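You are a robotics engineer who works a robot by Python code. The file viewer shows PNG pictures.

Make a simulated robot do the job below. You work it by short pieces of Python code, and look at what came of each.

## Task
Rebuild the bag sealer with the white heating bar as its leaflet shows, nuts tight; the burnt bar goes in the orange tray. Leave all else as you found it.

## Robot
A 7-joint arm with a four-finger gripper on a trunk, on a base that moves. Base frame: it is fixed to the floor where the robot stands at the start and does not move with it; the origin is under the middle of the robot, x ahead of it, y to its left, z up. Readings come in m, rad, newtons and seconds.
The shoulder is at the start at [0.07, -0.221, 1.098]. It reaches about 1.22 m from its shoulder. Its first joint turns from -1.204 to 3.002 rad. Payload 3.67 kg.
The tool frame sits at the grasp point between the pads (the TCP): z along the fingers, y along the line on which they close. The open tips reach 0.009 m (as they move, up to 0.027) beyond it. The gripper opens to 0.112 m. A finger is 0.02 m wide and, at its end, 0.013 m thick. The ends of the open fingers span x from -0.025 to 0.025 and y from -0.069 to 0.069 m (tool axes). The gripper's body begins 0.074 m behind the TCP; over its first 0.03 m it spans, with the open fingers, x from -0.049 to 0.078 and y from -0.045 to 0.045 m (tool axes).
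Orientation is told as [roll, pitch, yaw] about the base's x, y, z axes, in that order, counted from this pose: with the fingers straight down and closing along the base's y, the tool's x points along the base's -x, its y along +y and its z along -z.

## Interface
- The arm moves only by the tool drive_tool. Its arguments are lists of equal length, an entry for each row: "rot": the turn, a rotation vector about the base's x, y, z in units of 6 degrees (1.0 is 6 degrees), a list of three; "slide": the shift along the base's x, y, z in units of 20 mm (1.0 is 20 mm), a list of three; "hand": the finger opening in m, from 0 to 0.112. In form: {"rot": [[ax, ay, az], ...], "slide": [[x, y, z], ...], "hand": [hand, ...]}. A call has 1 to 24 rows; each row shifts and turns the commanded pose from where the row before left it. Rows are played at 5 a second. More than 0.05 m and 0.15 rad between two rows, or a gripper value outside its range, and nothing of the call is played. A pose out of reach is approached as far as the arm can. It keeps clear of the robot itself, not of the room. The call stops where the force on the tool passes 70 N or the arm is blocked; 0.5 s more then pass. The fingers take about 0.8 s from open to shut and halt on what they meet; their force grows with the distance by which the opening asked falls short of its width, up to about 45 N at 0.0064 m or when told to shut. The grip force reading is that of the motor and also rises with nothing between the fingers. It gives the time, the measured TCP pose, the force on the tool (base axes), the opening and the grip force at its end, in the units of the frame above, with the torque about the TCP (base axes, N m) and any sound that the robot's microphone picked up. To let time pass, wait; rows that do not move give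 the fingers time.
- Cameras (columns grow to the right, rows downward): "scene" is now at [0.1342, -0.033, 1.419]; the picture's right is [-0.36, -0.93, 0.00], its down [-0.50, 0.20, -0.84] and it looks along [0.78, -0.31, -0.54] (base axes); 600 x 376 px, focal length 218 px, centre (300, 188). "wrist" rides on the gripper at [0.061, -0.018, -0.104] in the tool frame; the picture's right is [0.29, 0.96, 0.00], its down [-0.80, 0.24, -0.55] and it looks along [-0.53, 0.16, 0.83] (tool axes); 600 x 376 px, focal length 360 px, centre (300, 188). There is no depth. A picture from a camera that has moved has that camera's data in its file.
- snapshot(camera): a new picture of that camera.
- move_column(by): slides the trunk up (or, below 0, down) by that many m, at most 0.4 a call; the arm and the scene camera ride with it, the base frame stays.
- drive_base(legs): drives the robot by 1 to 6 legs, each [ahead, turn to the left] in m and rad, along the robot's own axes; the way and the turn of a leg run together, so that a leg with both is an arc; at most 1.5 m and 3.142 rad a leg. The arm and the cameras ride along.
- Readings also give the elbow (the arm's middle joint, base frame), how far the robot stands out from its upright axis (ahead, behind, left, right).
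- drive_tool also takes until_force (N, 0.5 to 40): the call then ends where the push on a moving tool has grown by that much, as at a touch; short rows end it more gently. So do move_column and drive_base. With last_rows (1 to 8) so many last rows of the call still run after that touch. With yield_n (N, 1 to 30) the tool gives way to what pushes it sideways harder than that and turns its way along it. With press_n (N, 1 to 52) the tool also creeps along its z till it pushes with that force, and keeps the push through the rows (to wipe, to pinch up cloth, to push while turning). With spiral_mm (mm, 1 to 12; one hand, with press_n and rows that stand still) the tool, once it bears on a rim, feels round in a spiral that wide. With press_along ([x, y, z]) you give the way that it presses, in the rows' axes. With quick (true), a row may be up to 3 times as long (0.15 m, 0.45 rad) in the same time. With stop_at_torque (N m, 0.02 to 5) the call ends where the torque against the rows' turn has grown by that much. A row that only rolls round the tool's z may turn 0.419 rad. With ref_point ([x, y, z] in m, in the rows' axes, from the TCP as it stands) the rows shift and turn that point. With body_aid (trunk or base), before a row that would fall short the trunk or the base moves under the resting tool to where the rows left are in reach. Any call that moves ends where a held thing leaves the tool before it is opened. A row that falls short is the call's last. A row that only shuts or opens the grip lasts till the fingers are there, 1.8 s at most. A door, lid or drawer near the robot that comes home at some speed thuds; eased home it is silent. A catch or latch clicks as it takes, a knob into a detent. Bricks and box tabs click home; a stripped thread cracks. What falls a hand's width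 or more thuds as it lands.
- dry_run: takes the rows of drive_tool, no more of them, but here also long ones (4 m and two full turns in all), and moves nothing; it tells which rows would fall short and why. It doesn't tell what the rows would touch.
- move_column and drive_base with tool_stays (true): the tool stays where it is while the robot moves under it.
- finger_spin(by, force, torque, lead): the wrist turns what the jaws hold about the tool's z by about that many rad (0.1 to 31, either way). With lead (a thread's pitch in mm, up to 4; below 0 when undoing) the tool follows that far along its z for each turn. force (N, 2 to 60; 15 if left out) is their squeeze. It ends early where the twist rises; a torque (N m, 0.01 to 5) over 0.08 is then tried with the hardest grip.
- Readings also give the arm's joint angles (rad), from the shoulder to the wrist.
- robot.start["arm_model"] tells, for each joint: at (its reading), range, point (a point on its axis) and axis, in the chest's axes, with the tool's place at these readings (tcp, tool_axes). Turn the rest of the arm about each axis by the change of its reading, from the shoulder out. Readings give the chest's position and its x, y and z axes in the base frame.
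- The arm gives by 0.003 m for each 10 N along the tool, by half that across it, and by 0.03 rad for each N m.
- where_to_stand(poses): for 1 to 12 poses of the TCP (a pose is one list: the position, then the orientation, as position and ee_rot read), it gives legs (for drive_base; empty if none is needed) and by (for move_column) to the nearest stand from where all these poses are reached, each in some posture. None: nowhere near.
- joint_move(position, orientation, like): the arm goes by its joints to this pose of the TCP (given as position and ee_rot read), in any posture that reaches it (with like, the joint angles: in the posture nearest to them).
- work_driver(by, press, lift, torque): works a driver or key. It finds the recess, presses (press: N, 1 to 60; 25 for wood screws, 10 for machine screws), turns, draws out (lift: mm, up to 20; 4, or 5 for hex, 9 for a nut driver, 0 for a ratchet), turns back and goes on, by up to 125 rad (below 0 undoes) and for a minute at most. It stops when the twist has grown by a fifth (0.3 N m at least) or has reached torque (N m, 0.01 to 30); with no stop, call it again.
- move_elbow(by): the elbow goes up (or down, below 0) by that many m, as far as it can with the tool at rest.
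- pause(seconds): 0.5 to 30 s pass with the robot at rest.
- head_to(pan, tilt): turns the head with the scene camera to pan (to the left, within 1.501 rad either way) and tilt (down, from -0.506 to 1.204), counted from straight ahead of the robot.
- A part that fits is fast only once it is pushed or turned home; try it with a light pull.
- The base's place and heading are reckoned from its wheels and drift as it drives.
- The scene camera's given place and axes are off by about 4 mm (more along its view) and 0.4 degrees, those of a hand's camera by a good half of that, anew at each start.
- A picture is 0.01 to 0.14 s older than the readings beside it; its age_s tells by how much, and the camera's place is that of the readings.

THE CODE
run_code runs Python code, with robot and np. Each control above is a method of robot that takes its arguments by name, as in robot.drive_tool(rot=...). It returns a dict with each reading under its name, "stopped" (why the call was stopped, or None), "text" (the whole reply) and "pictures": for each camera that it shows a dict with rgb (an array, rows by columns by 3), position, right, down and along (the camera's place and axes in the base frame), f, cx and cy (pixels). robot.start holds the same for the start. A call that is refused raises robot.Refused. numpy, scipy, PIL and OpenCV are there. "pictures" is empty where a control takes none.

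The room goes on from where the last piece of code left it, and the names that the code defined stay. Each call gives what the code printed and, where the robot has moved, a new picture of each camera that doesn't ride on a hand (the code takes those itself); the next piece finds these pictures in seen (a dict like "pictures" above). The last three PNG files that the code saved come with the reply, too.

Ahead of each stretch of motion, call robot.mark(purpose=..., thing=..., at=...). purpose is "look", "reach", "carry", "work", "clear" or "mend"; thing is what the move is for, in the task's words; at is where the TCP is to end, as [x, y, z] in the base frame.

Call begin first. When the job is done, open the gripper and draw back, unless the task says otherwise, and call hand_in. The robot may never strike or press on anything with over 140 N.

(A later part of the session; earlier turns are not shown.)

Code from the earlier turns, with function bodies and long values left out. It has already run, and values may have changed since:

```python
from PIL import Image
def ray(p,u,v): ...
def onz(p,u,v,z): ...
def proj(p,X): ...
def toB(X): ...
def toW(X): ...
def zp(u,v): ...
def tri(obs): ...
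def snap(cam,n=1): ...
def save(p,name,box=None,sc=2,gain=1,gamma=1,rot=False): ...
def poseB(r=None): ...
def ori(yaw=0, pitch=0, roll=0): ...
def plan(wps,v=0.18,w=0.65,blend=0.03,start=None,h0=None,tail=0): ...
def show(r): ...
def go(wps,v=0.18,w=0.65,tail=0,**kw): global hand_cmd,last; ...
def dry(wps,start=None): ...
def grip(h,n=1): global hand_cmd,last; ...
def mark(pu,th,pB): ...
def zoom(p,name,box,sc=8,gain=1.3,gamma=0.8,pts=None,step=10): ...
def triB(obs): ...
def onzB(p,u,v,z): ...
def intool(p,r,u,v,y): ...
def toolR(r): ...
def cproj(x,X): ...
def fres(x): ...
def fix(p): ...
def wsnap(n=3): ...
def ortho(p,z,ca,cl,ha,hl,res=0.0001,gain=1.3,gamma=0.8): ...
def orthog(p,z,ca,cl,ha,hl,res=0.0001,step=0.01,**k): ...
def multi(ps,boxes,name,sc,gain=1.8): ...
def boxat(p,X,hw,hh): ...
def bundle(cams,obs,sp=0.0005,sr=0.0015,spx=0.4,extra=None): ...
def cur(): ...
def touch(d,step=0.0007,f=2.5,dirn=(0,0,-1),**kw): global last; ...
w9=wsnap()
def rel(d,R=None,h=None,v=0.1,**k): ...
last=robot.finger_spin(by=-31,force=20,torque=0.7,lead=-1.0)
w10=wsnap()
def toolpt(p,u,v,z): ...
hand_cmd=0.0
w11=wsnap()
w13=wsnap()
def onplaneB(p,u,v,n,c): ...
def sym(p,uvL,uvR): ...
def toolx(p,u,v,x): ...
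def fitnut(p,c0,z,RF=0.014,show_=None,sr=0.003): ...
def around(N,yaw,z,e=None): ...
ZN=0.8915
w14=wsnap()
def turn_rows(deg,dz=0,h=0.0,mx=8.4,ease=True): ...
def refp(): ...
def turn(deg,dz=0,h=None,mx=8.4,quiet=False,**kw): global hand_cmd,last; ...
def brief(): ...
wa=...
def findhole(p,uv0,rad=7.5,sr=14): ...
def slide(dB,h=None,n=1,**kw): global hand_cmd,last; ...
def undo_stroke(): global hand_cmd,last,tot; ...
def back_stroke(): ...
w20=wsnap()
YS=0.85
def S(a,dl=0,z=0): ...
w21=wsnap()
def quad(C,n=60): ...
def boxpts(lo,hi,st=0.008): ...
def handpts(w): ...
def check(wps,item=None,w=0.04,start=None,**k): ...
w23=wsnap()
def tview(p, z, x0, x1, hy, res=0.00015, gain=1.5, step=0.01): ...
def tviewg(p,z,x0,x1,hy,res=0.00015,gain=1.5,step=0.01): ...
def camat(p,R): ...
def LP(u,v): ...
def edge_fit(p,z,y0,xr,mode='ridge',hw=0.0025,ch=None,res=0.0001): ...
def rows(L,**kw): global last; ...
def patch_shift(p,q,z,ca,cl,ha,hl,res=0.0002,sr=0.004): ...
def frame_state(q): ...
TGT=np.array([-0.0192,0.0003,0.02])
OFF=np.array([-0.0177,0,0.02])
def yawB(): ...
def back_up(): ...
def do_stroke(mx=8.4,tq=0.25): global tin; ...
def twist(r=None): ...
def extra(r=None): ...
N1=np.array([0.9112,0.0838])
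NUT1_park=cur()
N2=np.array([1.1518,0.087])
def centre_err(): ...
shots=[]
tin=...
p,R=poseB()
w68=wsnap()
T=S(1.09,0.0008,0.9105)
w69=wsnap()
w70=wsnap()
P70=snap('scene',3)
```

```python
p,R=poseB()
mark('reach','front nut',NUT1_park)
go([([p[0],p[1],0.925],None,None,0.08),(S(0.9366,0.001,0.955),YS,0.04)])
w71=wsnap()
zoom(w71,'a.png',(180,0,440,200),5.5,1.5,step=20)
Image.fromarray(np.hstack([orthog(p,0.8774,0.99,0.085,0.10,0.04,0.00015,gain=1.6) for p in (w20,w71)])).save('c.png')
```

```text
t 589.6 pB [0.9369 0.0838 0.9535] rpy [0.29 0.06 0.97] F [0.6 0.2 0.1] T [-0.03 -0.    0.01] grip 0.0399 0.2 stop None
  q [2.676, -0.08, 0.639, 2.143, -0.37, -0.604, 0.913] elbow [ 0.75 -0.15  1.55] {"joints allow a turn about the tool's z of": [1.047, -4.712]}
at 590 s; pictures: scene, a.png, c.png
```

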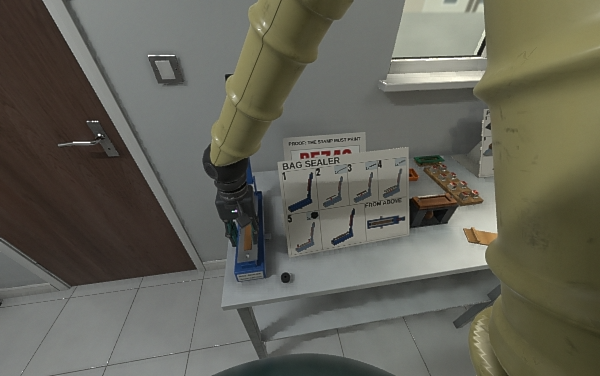

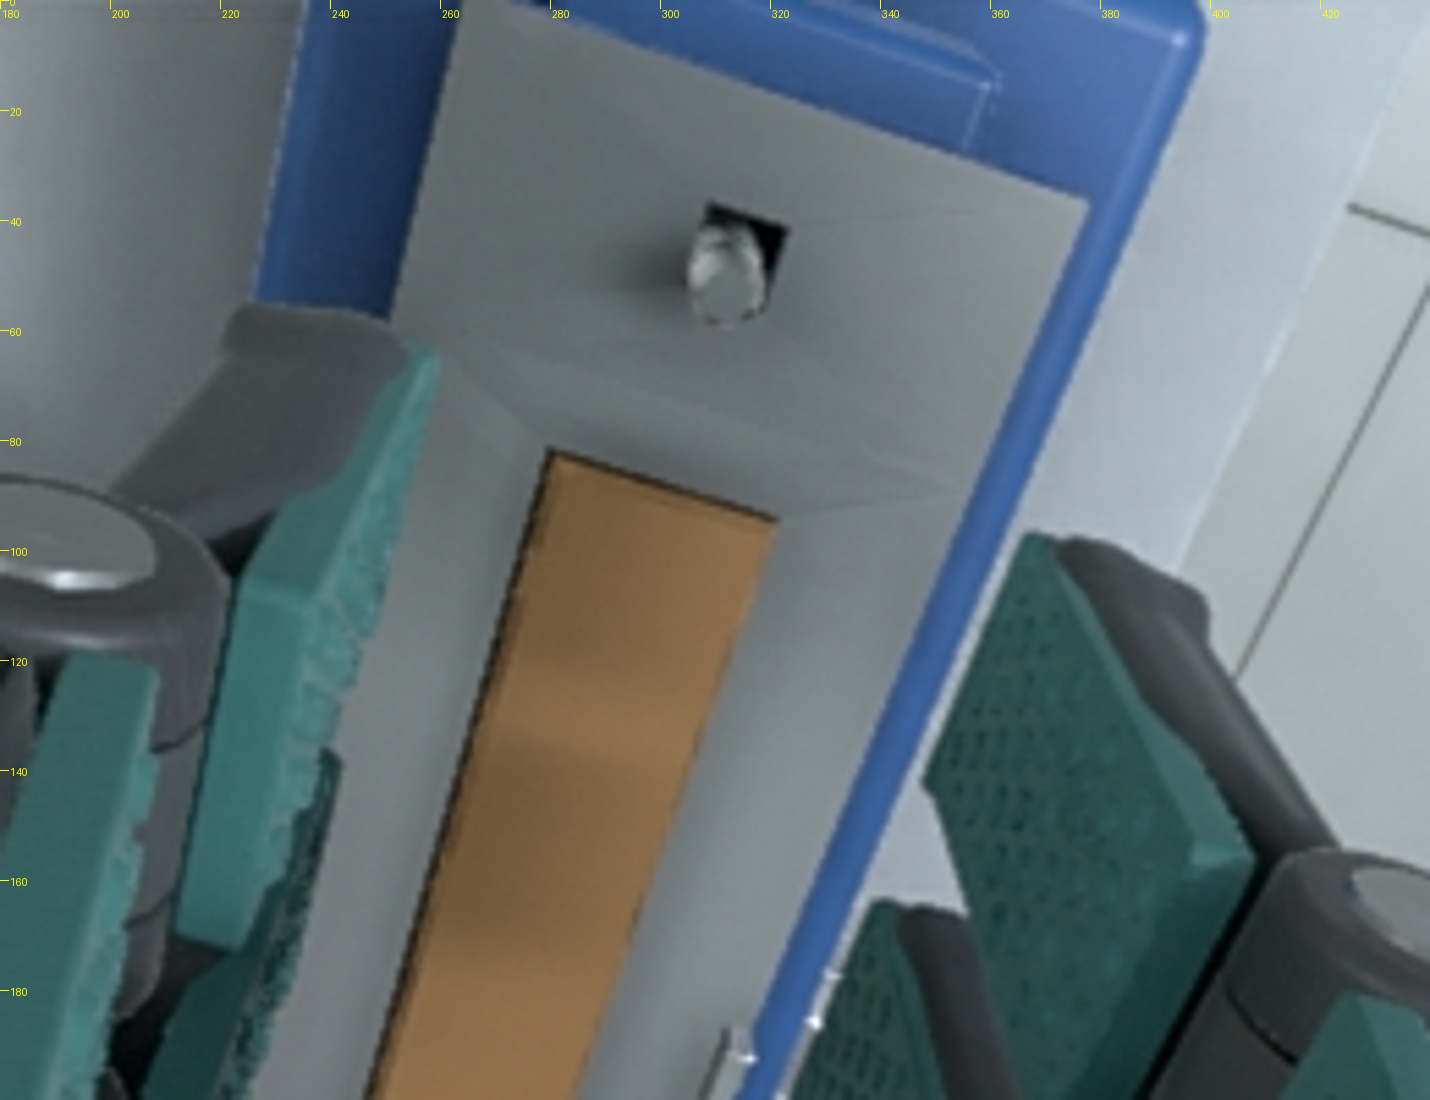

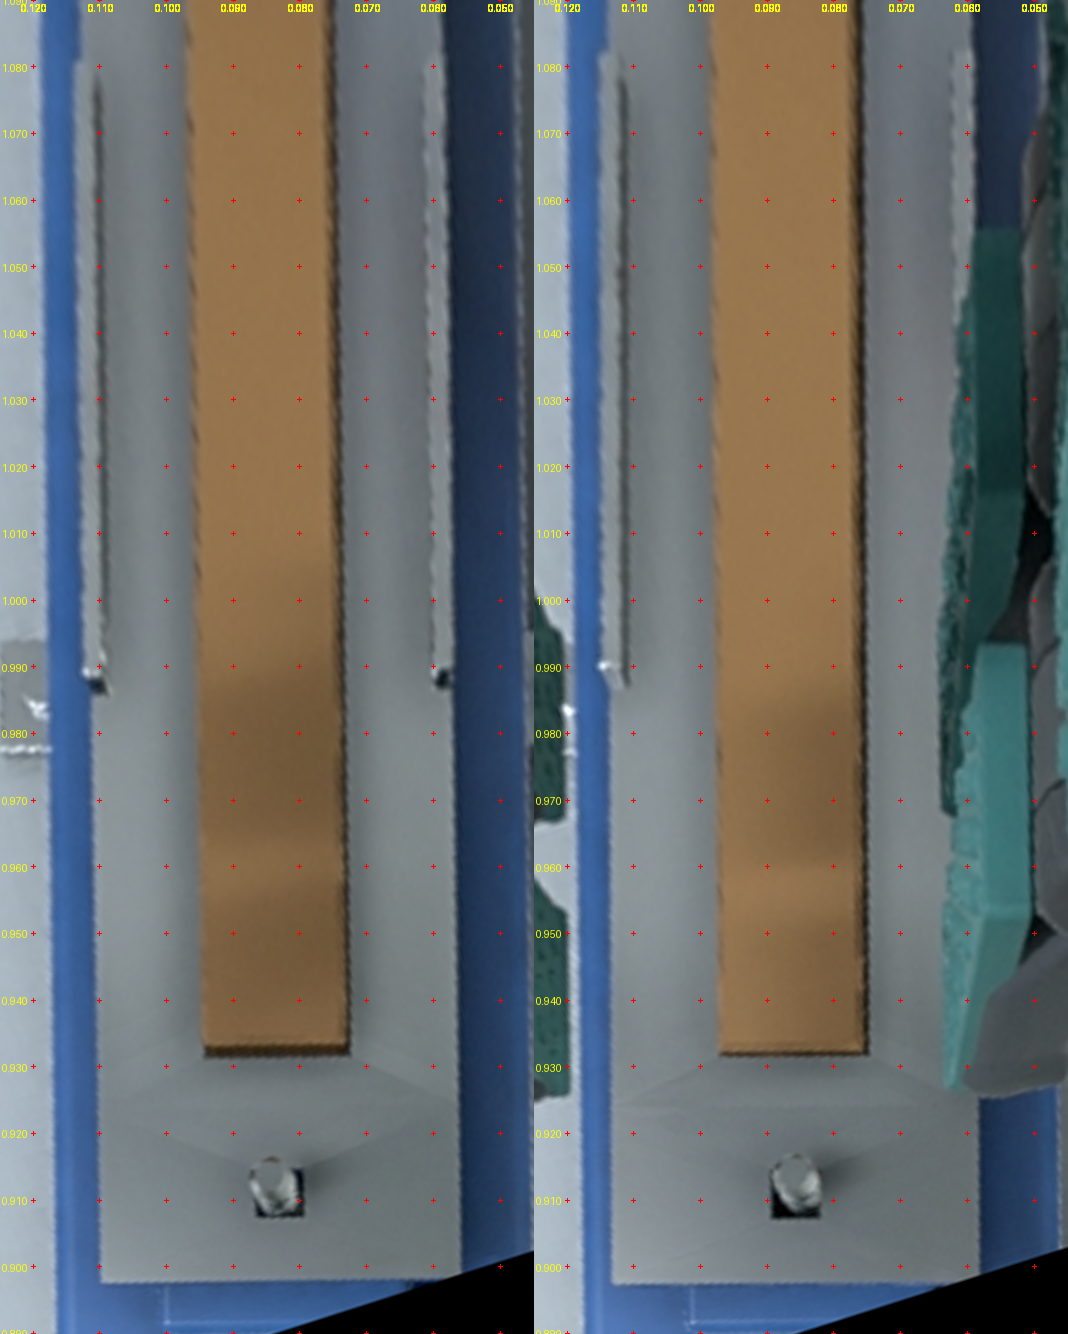

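```python
Image.fromarray(np.hstack([orthog(p,0.8774,0.96,0.085,0.07,0.037,0.00015,gain=1.6) for p in (w10,w9,w71)])).save('a.png')
print(toB(w10['position']),toB(w9['position']))
Image.fromarray(np.hstack([orthog(p,0.8774,1.08,0.085,0.07,0.037,0.00015,gain=1.6) for p in (w13,w21,w70)])).save('b.png')
zoom(w11,'c.png',(0,100,260,320),5,1.8,step=20)
```

```text
[0.9194743  0.14670864 1.02673536] [0.86714523 0.03962423 1.01633463]
at 590 s; pictures: a.png, b.png, c.png
```

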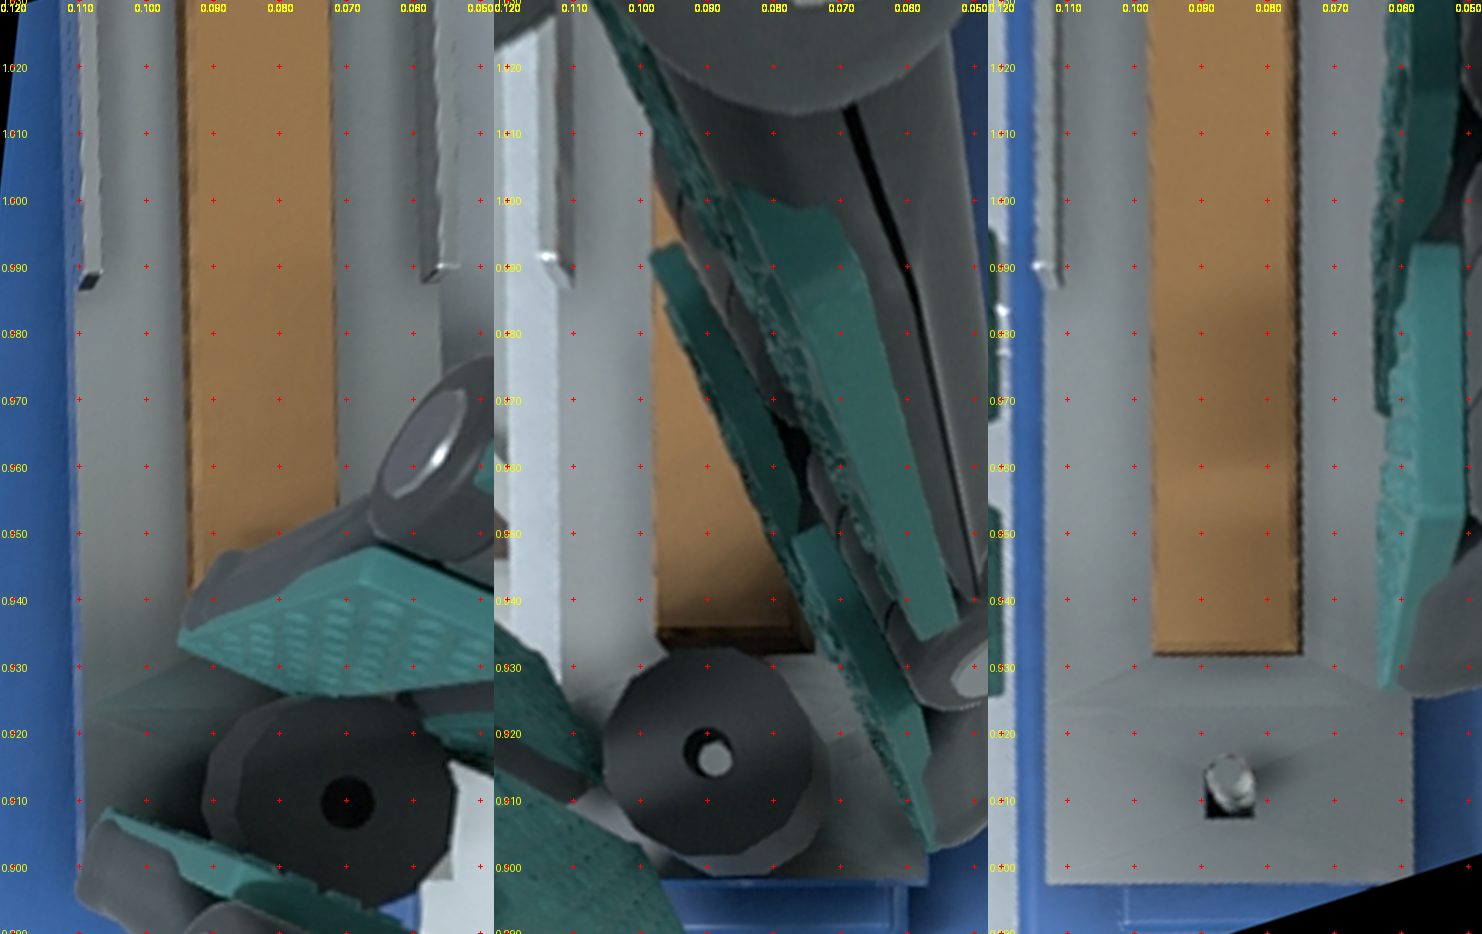

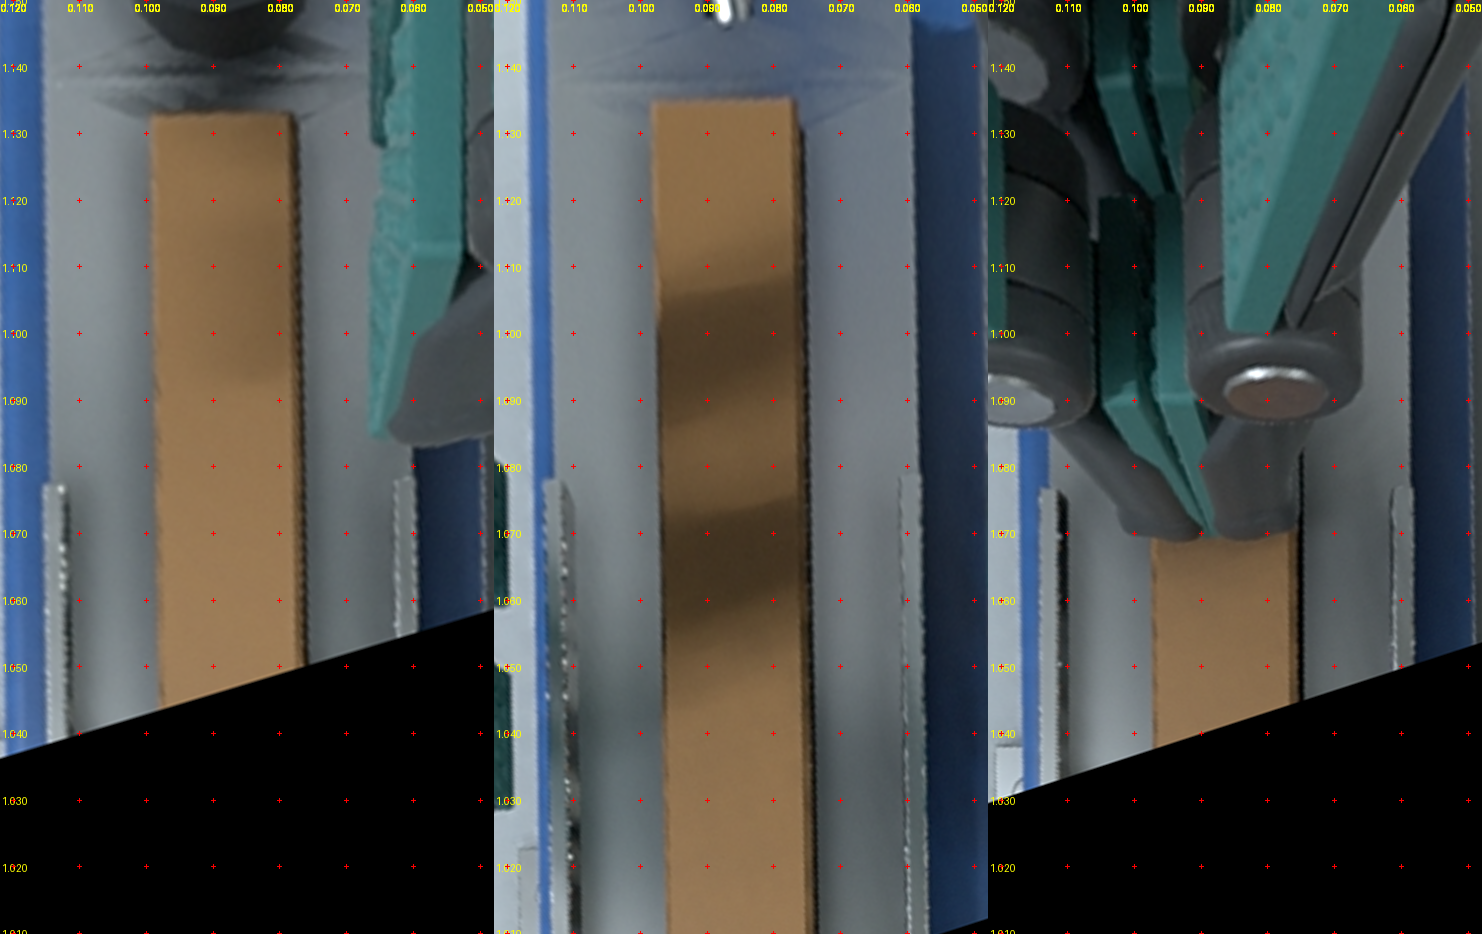

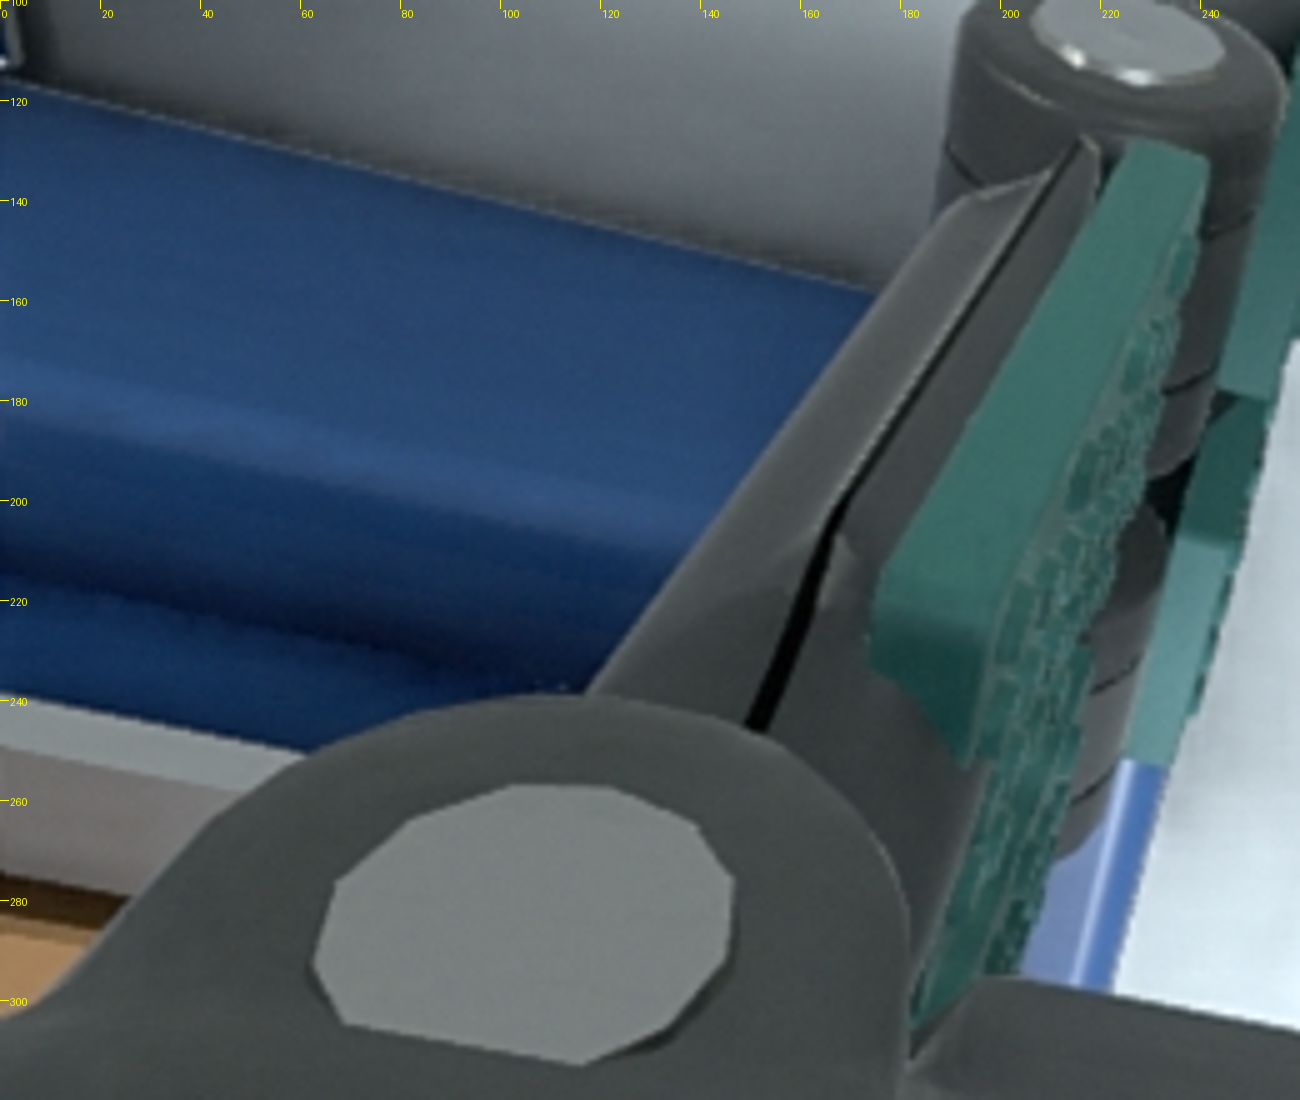

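```python
mark('mend','rear nut',around(N2,-14,0.9127))
go([(around(N2,-10,0.945,0.035),-10,0.037),(around(N2,-14,0.93),-14,None,0.08),(around(N2,-14,0.9127),-14,None,0.04)])
w72=wsnap();c,al,sc=fitnut(w72,[1.1525,0.087],ZN,RF=0.01352);print(c,al,sc)
e=centre_err()
if np.linalg.norm(e)<0.004:
    if np.linalg.norm(e)>0.001: slide(e*0.8)
    slide([0,0,0],0.0);y0=yawB()
    turn(60,0.00015,mx=7,stop_at_torque=0.8);tin+=y0-yawB();print(round(tin),twist(),extra())
    grip(0.037)
    w73=wsnap();print(fitnut(w73,[1.1525,0.087],ZN,RF=0.01352))
    p,R=poseB()
    mark('reach','front nut',NUT1_park)
    go([([p[0]-0.002,p[1],0.93],None,None,0.08),([1.10,0.08,0.95],42),(S(0.93,0,0.95),35,0.04)])
    w74=wsnap()
    multi([w72,w73],[(230,125,340,230)]*2,'b.png',7,2)
    Image.fromarray(np.hstack([orthog(p,0.8774,0.94,0.085,0.06,0.04,0.00015,gain=1.6) for p in (w20,w9,w74)])).save('c.png')
    print(toB(w74['position']))
```

```text
t 592.3 pB [1.1339 0.0912 0.9121] rpy [ -0.11  -0.11 -14.21] F [-0.3  0.3  0.3] T [0.   0.01 0.01] grip 0.0373 0.1 stop None
  q [2.409, -0.134, 0.48, 1.7, -0.333, -0.754, 0.951] elbow [ 0.86 -0.13  1.46] {"joints allow a turn about the tool's z of": [0.698, -4.538]}
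[1.1503 0.088 ] 7.5 2.12
   hole [283.2 183. ] 0.42 err [ 1.3 -0.2  0. ] z 0.9121
t 595.8 axis [1.1505 0.0881 0.8918] rpy [ 0.2  0.1 46.2] F [-1.7 -1.8 -0.4] T [-0.03  0.03 -0.01] g 0.0261 None 
1403 -0.01 {}
t 596.3 pB [1.1388 0.0756 0.9132] rpy [ 0.06  0.06 45.72] F [ 0.6  0.5 -0.6] T [-0.03 -0.05 -0.02] grip 0.0366 0.1 stop None
  q [2.307, 0.049, 0.646, 1.707, -0.675, -0.853, 0.136] elbow [ 0.9  -0.21  1.43] {'mean force': [-0.75, -0.13, -1.0], "joints allow a turn about the tool's z of": [1.92, -3.491]}
(array([1.1517, 0.0898]), np.float64(9.0), np.float64(2.02))
t 598.7 pB [0.9296 0.0816 0.9503] rpy [ 0.11 -0.17 35.47] F [-0.4 -0.2  0.3] T [ 0.02 -0.   -0.03] grip 0.0397 0.0 stop None
  q [2.611, 0.005, 0.705, 2.161, -0.579, -0.644, 0.504] elbow [ 0.78 -0.19  1.54] {"joints allow a turn about the tool's z of": [1.571, -4.014]}
[0.88827206 0.03143098 1.05553   ]
at 599 s; pictures: scene, b.png, c.png
```

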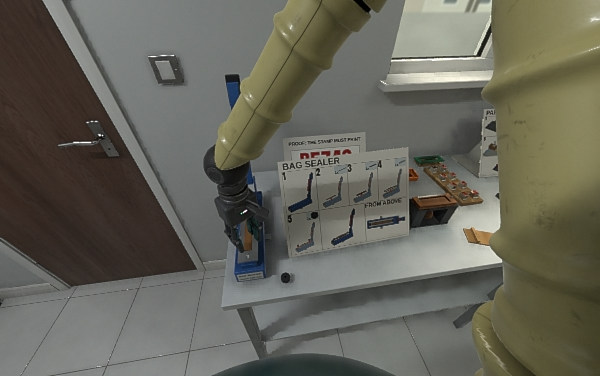

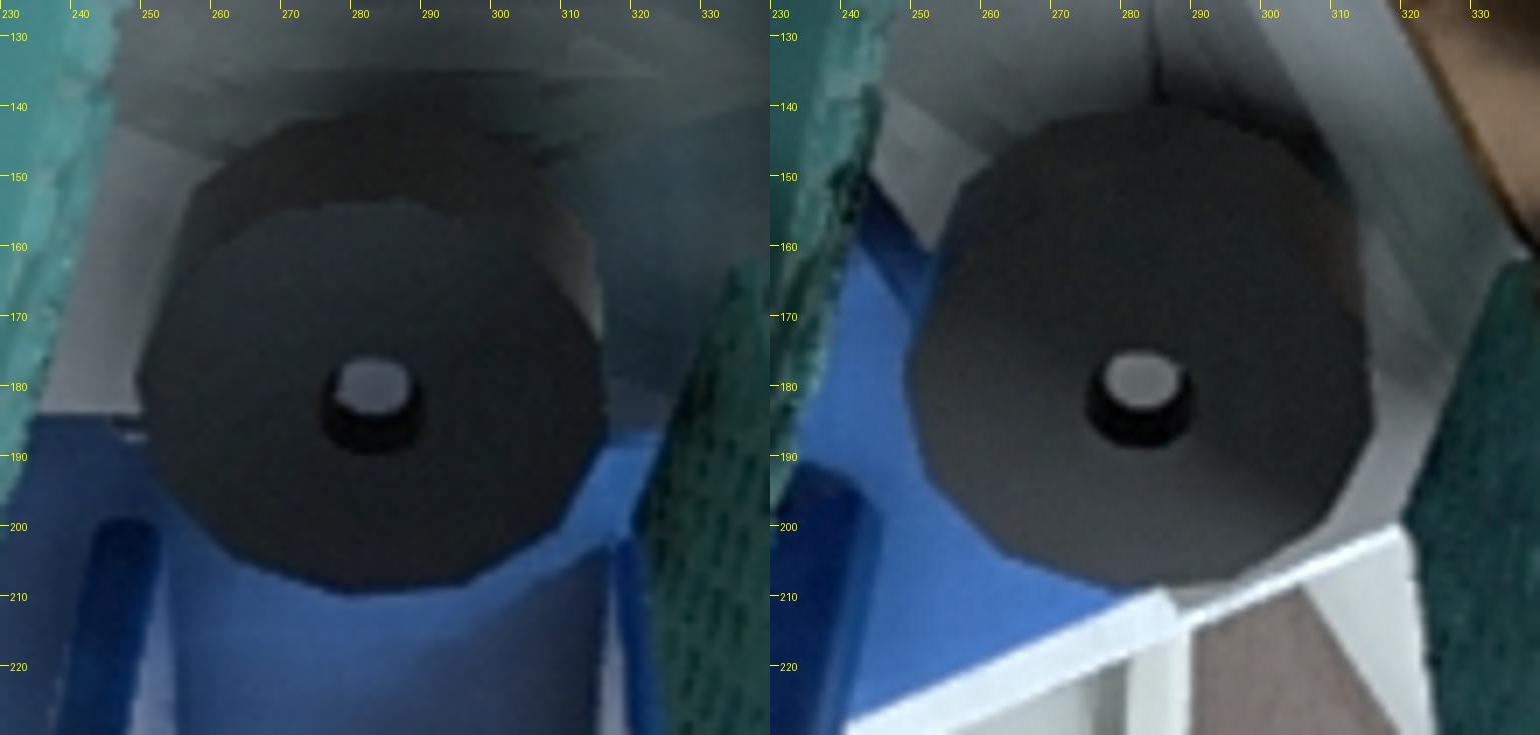

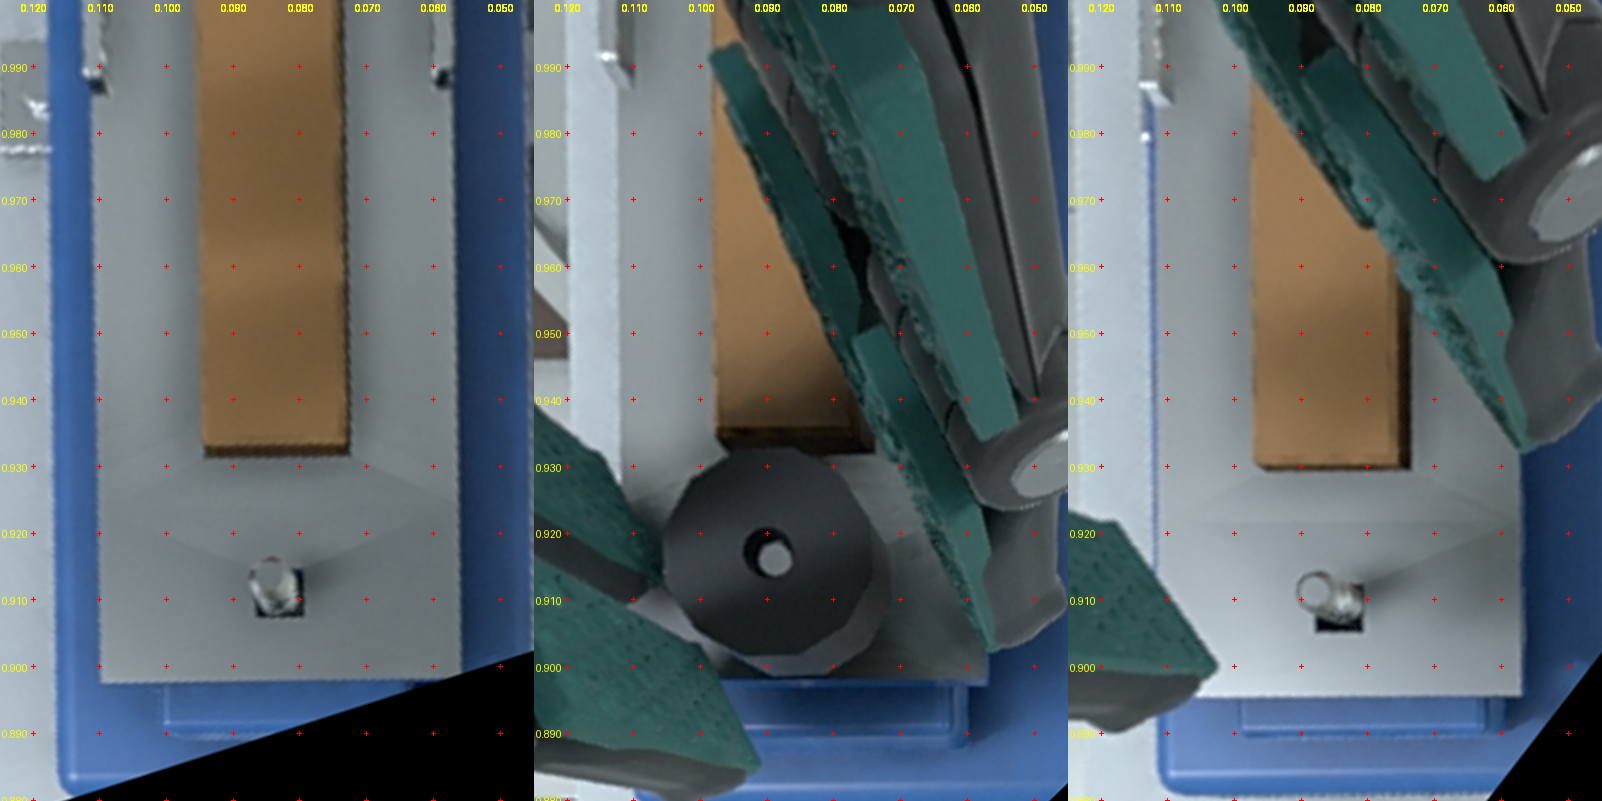

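```python
N=NUT1_park.copy();N[2]=0.835
go([([0.875,-0.005,0.925],75,0.04),([N[0],N[1],0.87],90),(N,90,None,0.06)])
w75=wsnap();uv,sc=findhole(w75,(295,149),8.3);e=toolpt(w75,*uv,0.021)-[-0.0013,0.0003,0.021];print(uv,sc,e)
if np.linalg.norm(e)<0.003:
    grip(0.0,2)
    mark('carry','front nut',[*N1,0.917])
    p,R=poseB()
    go([([p[0],p[1],0.86],None,None,0.09),([0.875,-0.005,0.935],105),([0.905,0.07,0.952],132),([*N1,0.943],135,None,0.06)])
    w76=wsnap();print(w76['tcp']);uv,sc=findhole(w76,(295,149),8.3);print(uv,sc,toolpt(w76,*uv,0.021),onzB(w76,*uv,w76['tcp'][2]-0.021))
    zoom(w76,'a.png',(150,0,450,260),4,1.6,step=20)
    Image.fromarray(np.hstack([orthog(p,0.8774,0.915,0.08,0.035,0.035,0.0001,gain=1.8) for p in (w74,w76)])).save('b.png')
```

```text
t 601.4 pB [ 0.87   -0.014   0.8345] rpy [ 0.11  0.   89.78] F [ 0.  -0.3 -0.3] T [ 0.01 -0.02  0.02] grip 0.0397 0.0 stop None
  q [2.464, 0.056, 0.574, 2.393, -1.164, -0.422, 0.01] elbow [ 0.84 -0.22  1.49] {"joints allow a turn about the tool's z of": [2.443, -3.142]}
(np.float64(297.5), np.float64(147.75)) 1.5 [ 0.00078333  0.00075297 -0.        ]
t 602.2 pB [ 0.8699 -0.0139  0.8344] rpy [-0.4  -0.06 89.78] F [-0.2 -0.5 -0.1] T [0.01 0.03 0.03] grip 0.024 44.9 stop None
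  q [2.471, 0.044, 0.569, 2.396, -1.175, -0.41, 0.026] elbow [ 0.84 -0.22  1.49] {'mean force': [-0.04, -0.01, -0.15], "joints allow a turn about the tool's z of": [2.443, -3.142]}
t 604.6 pB [0.9115 0.0853 0.9423] rpy [  0.34   0.11 134.65] F [-0.6  0.3 -0.7] T [-0.03  0.01  0.01] grip 0.024 45.2 stop None
  q [2.372, 0.211, 0.949, 2.19, -1.012, -0.885, -0.824] elbow [ 0.86 -0.3   1.46] {"joints allow a turn about the tool's z of": [3.142, -2.269]}
[0.91161571 0.08524816 0.94207413]
(np.float64(294.5), np.float64(151.5)) 1.46 [-0.00243389  0.00039579  0.021     ] [0.9095709  0.08658258 0.92107413]
at 605 s; pictures: scene, a.png, b.png
```

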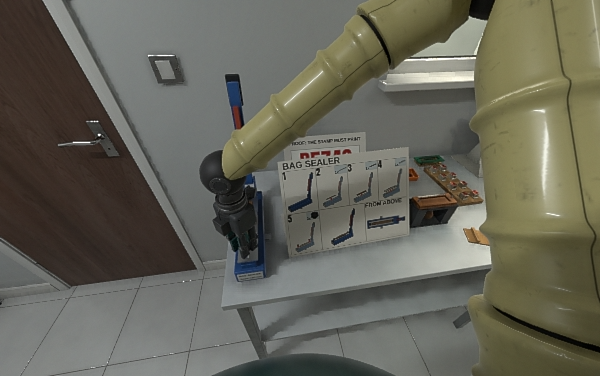

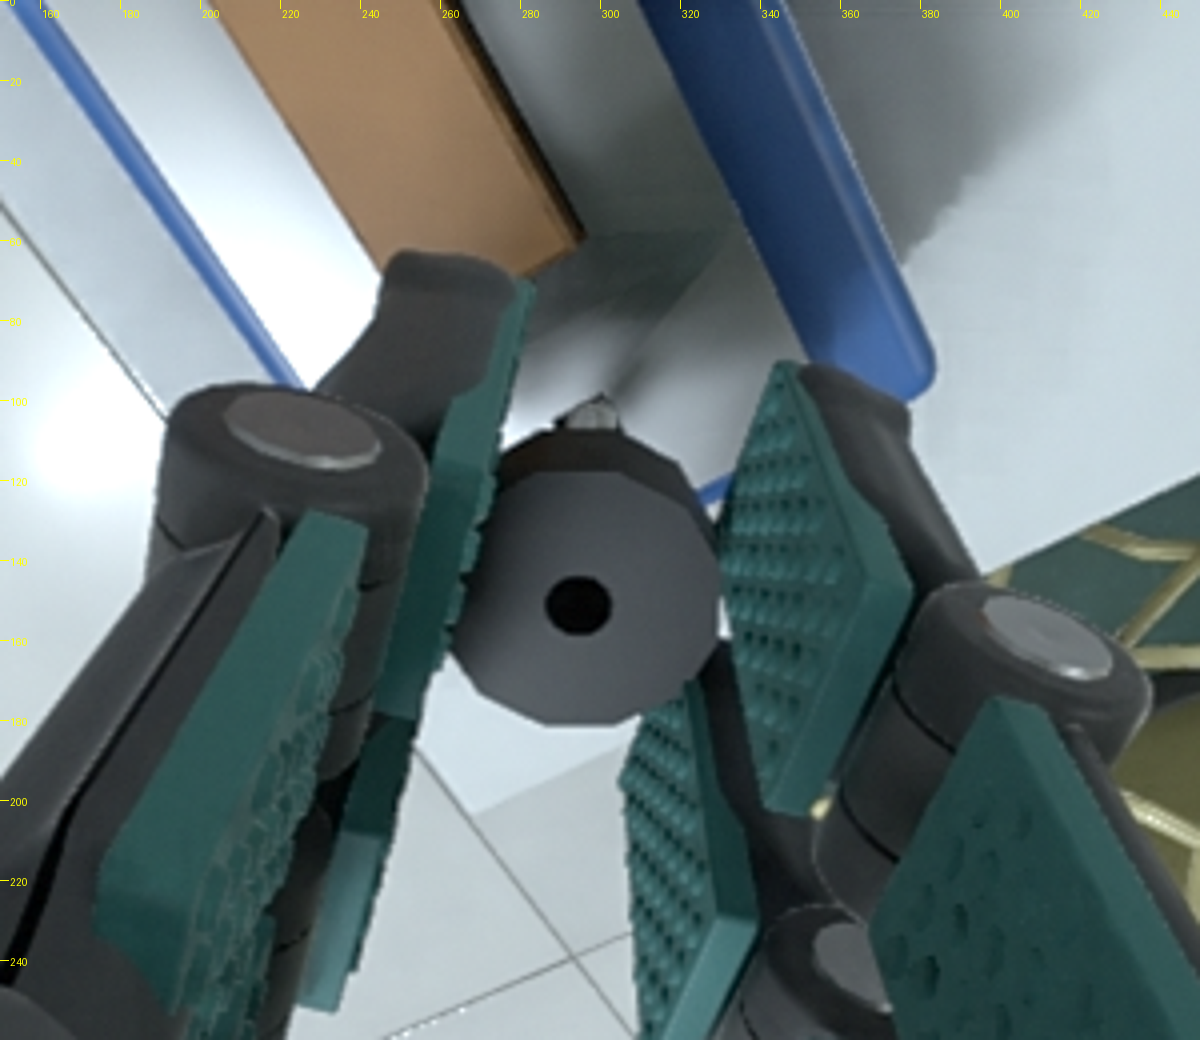

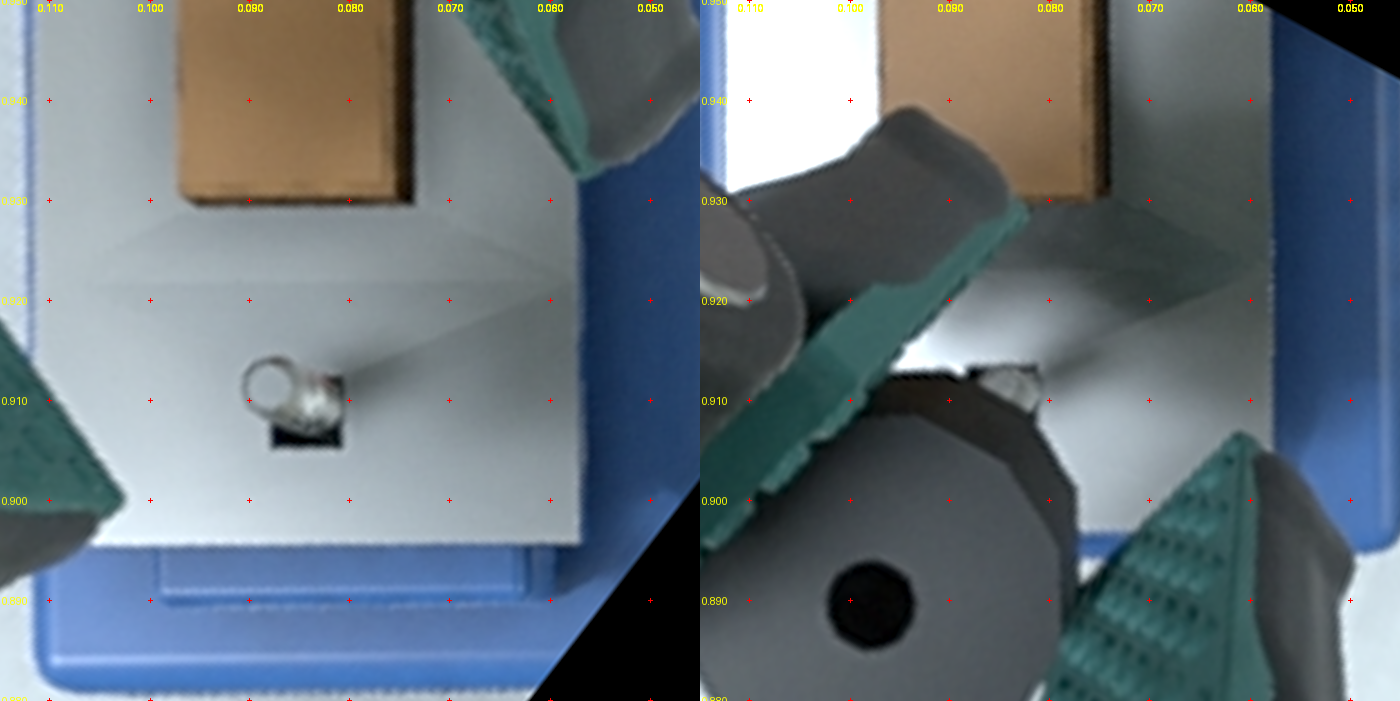

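```python
print(poseB(), yawB(), hand_cmd, OFF)
print(last['text'])
```

```text
(array([0.91149903, 0.08534682, 0.9423    ]), array([[-0.70271167, -0.71146898,  0.00286341],
       [ 0.71147193, -0.70269189,  0.00563917],
       [-0.002     ,  0.00599995,  0.99998   ]])) 134.64508185574348 0.0 [-0.0177  0.      0.02  ]
time: 604.6
position: [0.8641, -0.3024, 0.9423]
ee_rot: [0.006, 0.002, 1.92]
force: [-0.4, 0.5, -0.7]
ft_torque: [-0.02, 0.02, 0.01]
grip_width: 0.024
gripper_force: 45.2
joint angles: [2.372, 0.211, 0.949, 2.19, -1.012, -0.885, -0.824]
elbow: [0.6627, -0.6292, 1.4556]
joints allow a turn about the tool's z of: [3.142, -2.269]
trunk travel left (down, up): [-0.549, 0.291]
robot x, y, heading: [0.3772, -0.1711, -0.418]
stands out: [0.575, 0.28, 0.3, 0.394]
chest position: [0.3804, -0.1713, 1.1009]
chest axes: [[0.9128, -0.4085, -0.0002], [0.4085, 0.9128, 0.0], [0.0001, -0.0001, 1.0]]
head pan, tilt: [-0.15, 0.7]
at 605 s; pictures: none, as the robot has not moved
```

```python
w77=wsnap(4);save(w77,'/tmp/a.png',sc=2,gain=1.6,gamma=0.8)
zoom(w77,'/tmp/b.png',(230,110,390,260),6,gain=2.0,pts=[[0.9105,0.0845,0.8905]])
print(w77['tcp'])
```

```text
[0.91161571 0.08524816 0.94207413]
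at 605 s; pictures: a.png, b.png
```

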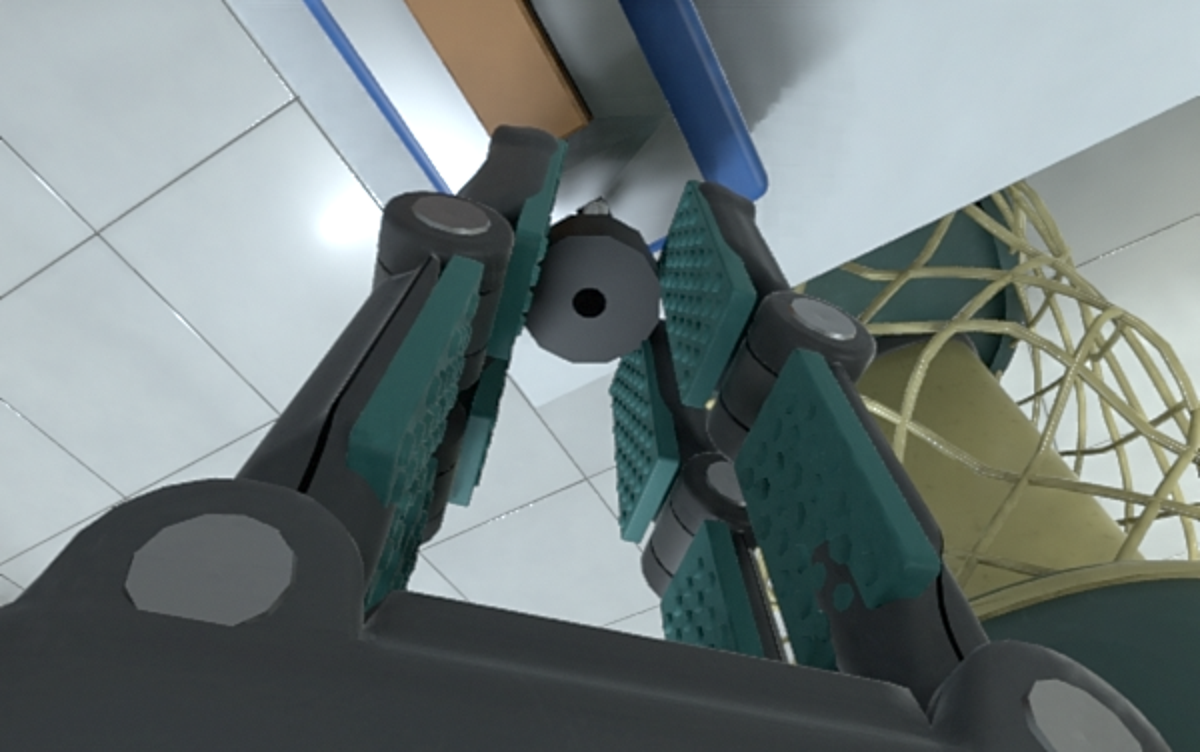

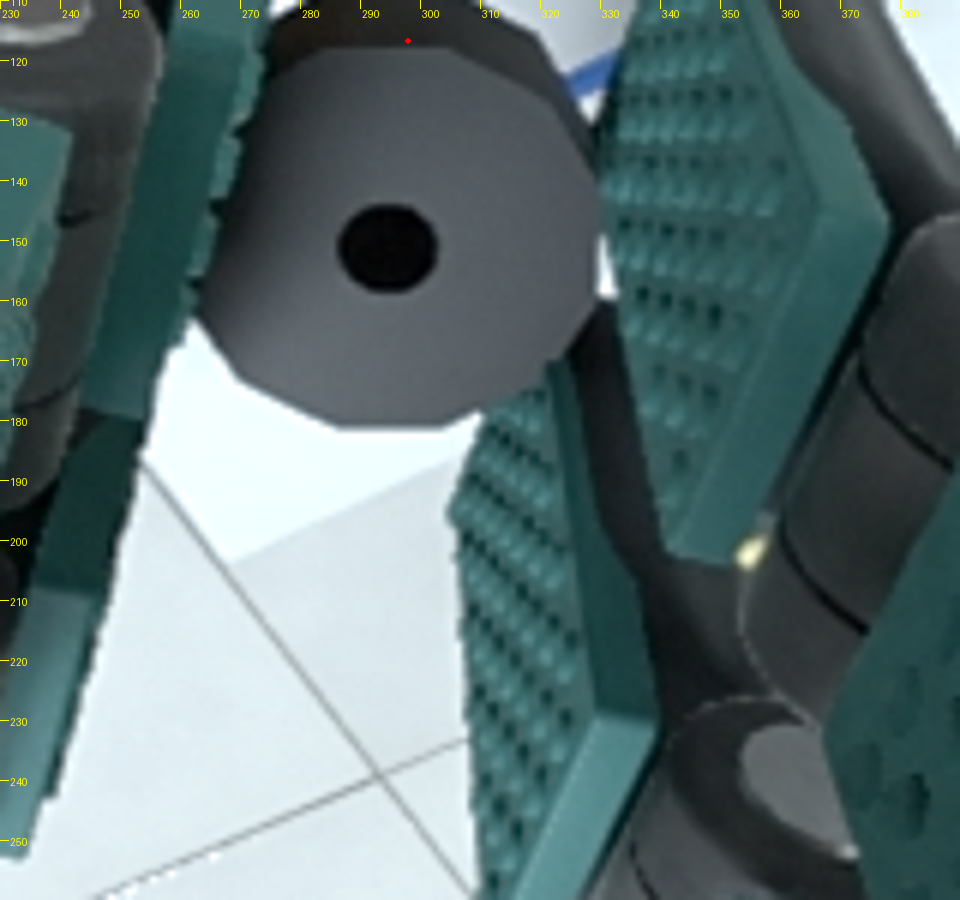

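```python
an=np.linspace(0,2*np.pi,25)
circ=lambda c,r,z: np.array([[c[0]+r*np.cos(a),c[1]+r*np.sin(a),z] for a in an])
zoom(w77,'/tmp/b.png',(270,85,330,130),16,gain=1.6,pts=[circ((0.9105,0.0845),0.003,0.8774)])
uv,sc=findhole(w77,(294.5,151),7.7);print(uv,sc)
tp=toolpt(w77,*uv,0.0205);print(tp, w77['tcp']+w77['R']@tp)
zoom(w77,'/tmp/a.png',(270,85,330,130),16,gain=1.6)
```

```text
(np.float64(294.75), np.float64(151.5)) 1.7
[-0.00215073  0.0004212   0.0205    ] [0.9097516  0.08636519 0.92157216]
at 605 s; pictures: b.png, a.png
```

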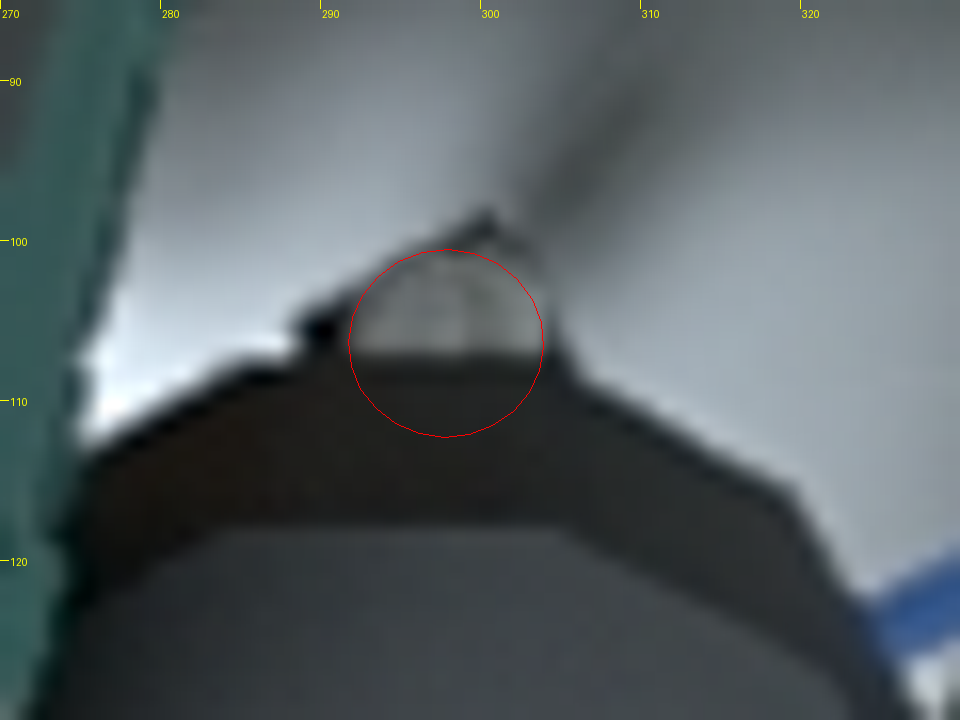

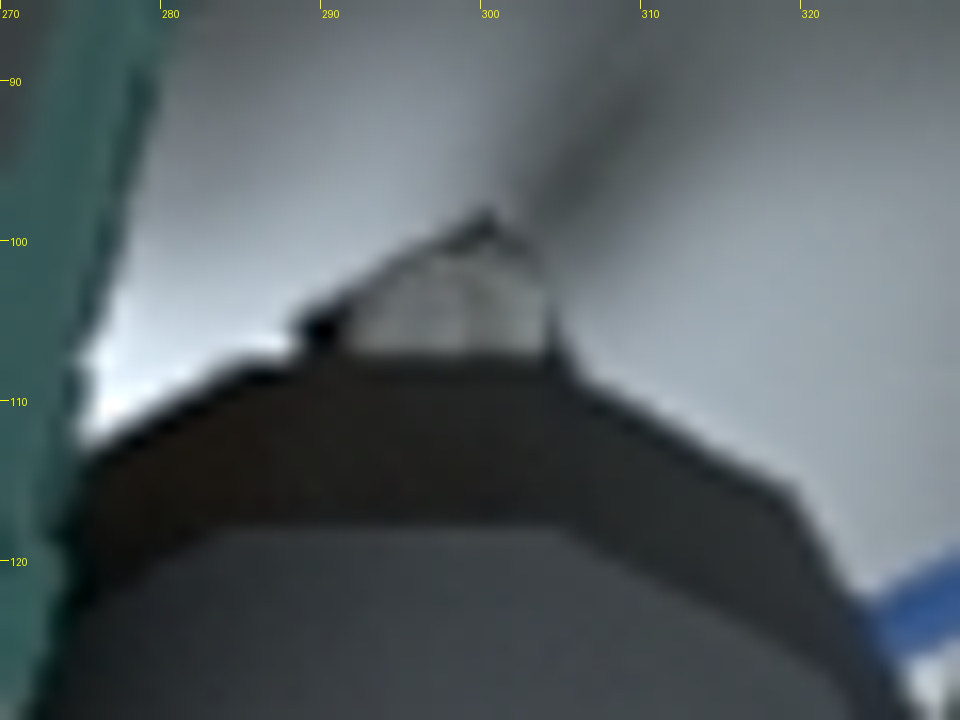

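```python
mark('carry','front nut',[0.9122,0.0835,0.916])
L=[([0.00035,-0.0009,-0.005],),([0.00035,-0.0009,-0.005],),([0,0,-0.003],)]+[([0,0,-0.001],)]*16
rows(L,until_force=4)
w78=wsnap(3);save(w78,'/tmp/a.png',sc=2,gain=1.6,gamma=0.8)
zoom(w78,'/tmp/b.png',(240,80,360,200),7,gain=2.0)
print(w78['tcp'])
```

```text
t 607.2 pB [0.9119 0.082  0.9266] rpy [  0.29   0.   135.05] F [ 0.4  0.2 -0.2] T [-0.04  0.    0.  ] grip 0.024 44.8 stop stopped in row 10: the force on the tool changed by as much as was asked; the commanded pose now lies on the row's line, as far along as the tool got
  q [2.356, 0.199, 0.925, 2.197, -1.04, -0.853, -0.819] elbow [ 0.87 -0.28  1.45] {"joints allow a turn about the tool's z of": [2.967, -2.269], 'stopped in row 10': "the force on the tool changed by as much as was asked; the commanded pose now lies on the row's line, as far along as the tool got"}
[0.91193041 0.0816804  0.92588537]
at 607 s; pictures: scene, a.png, b.png
```

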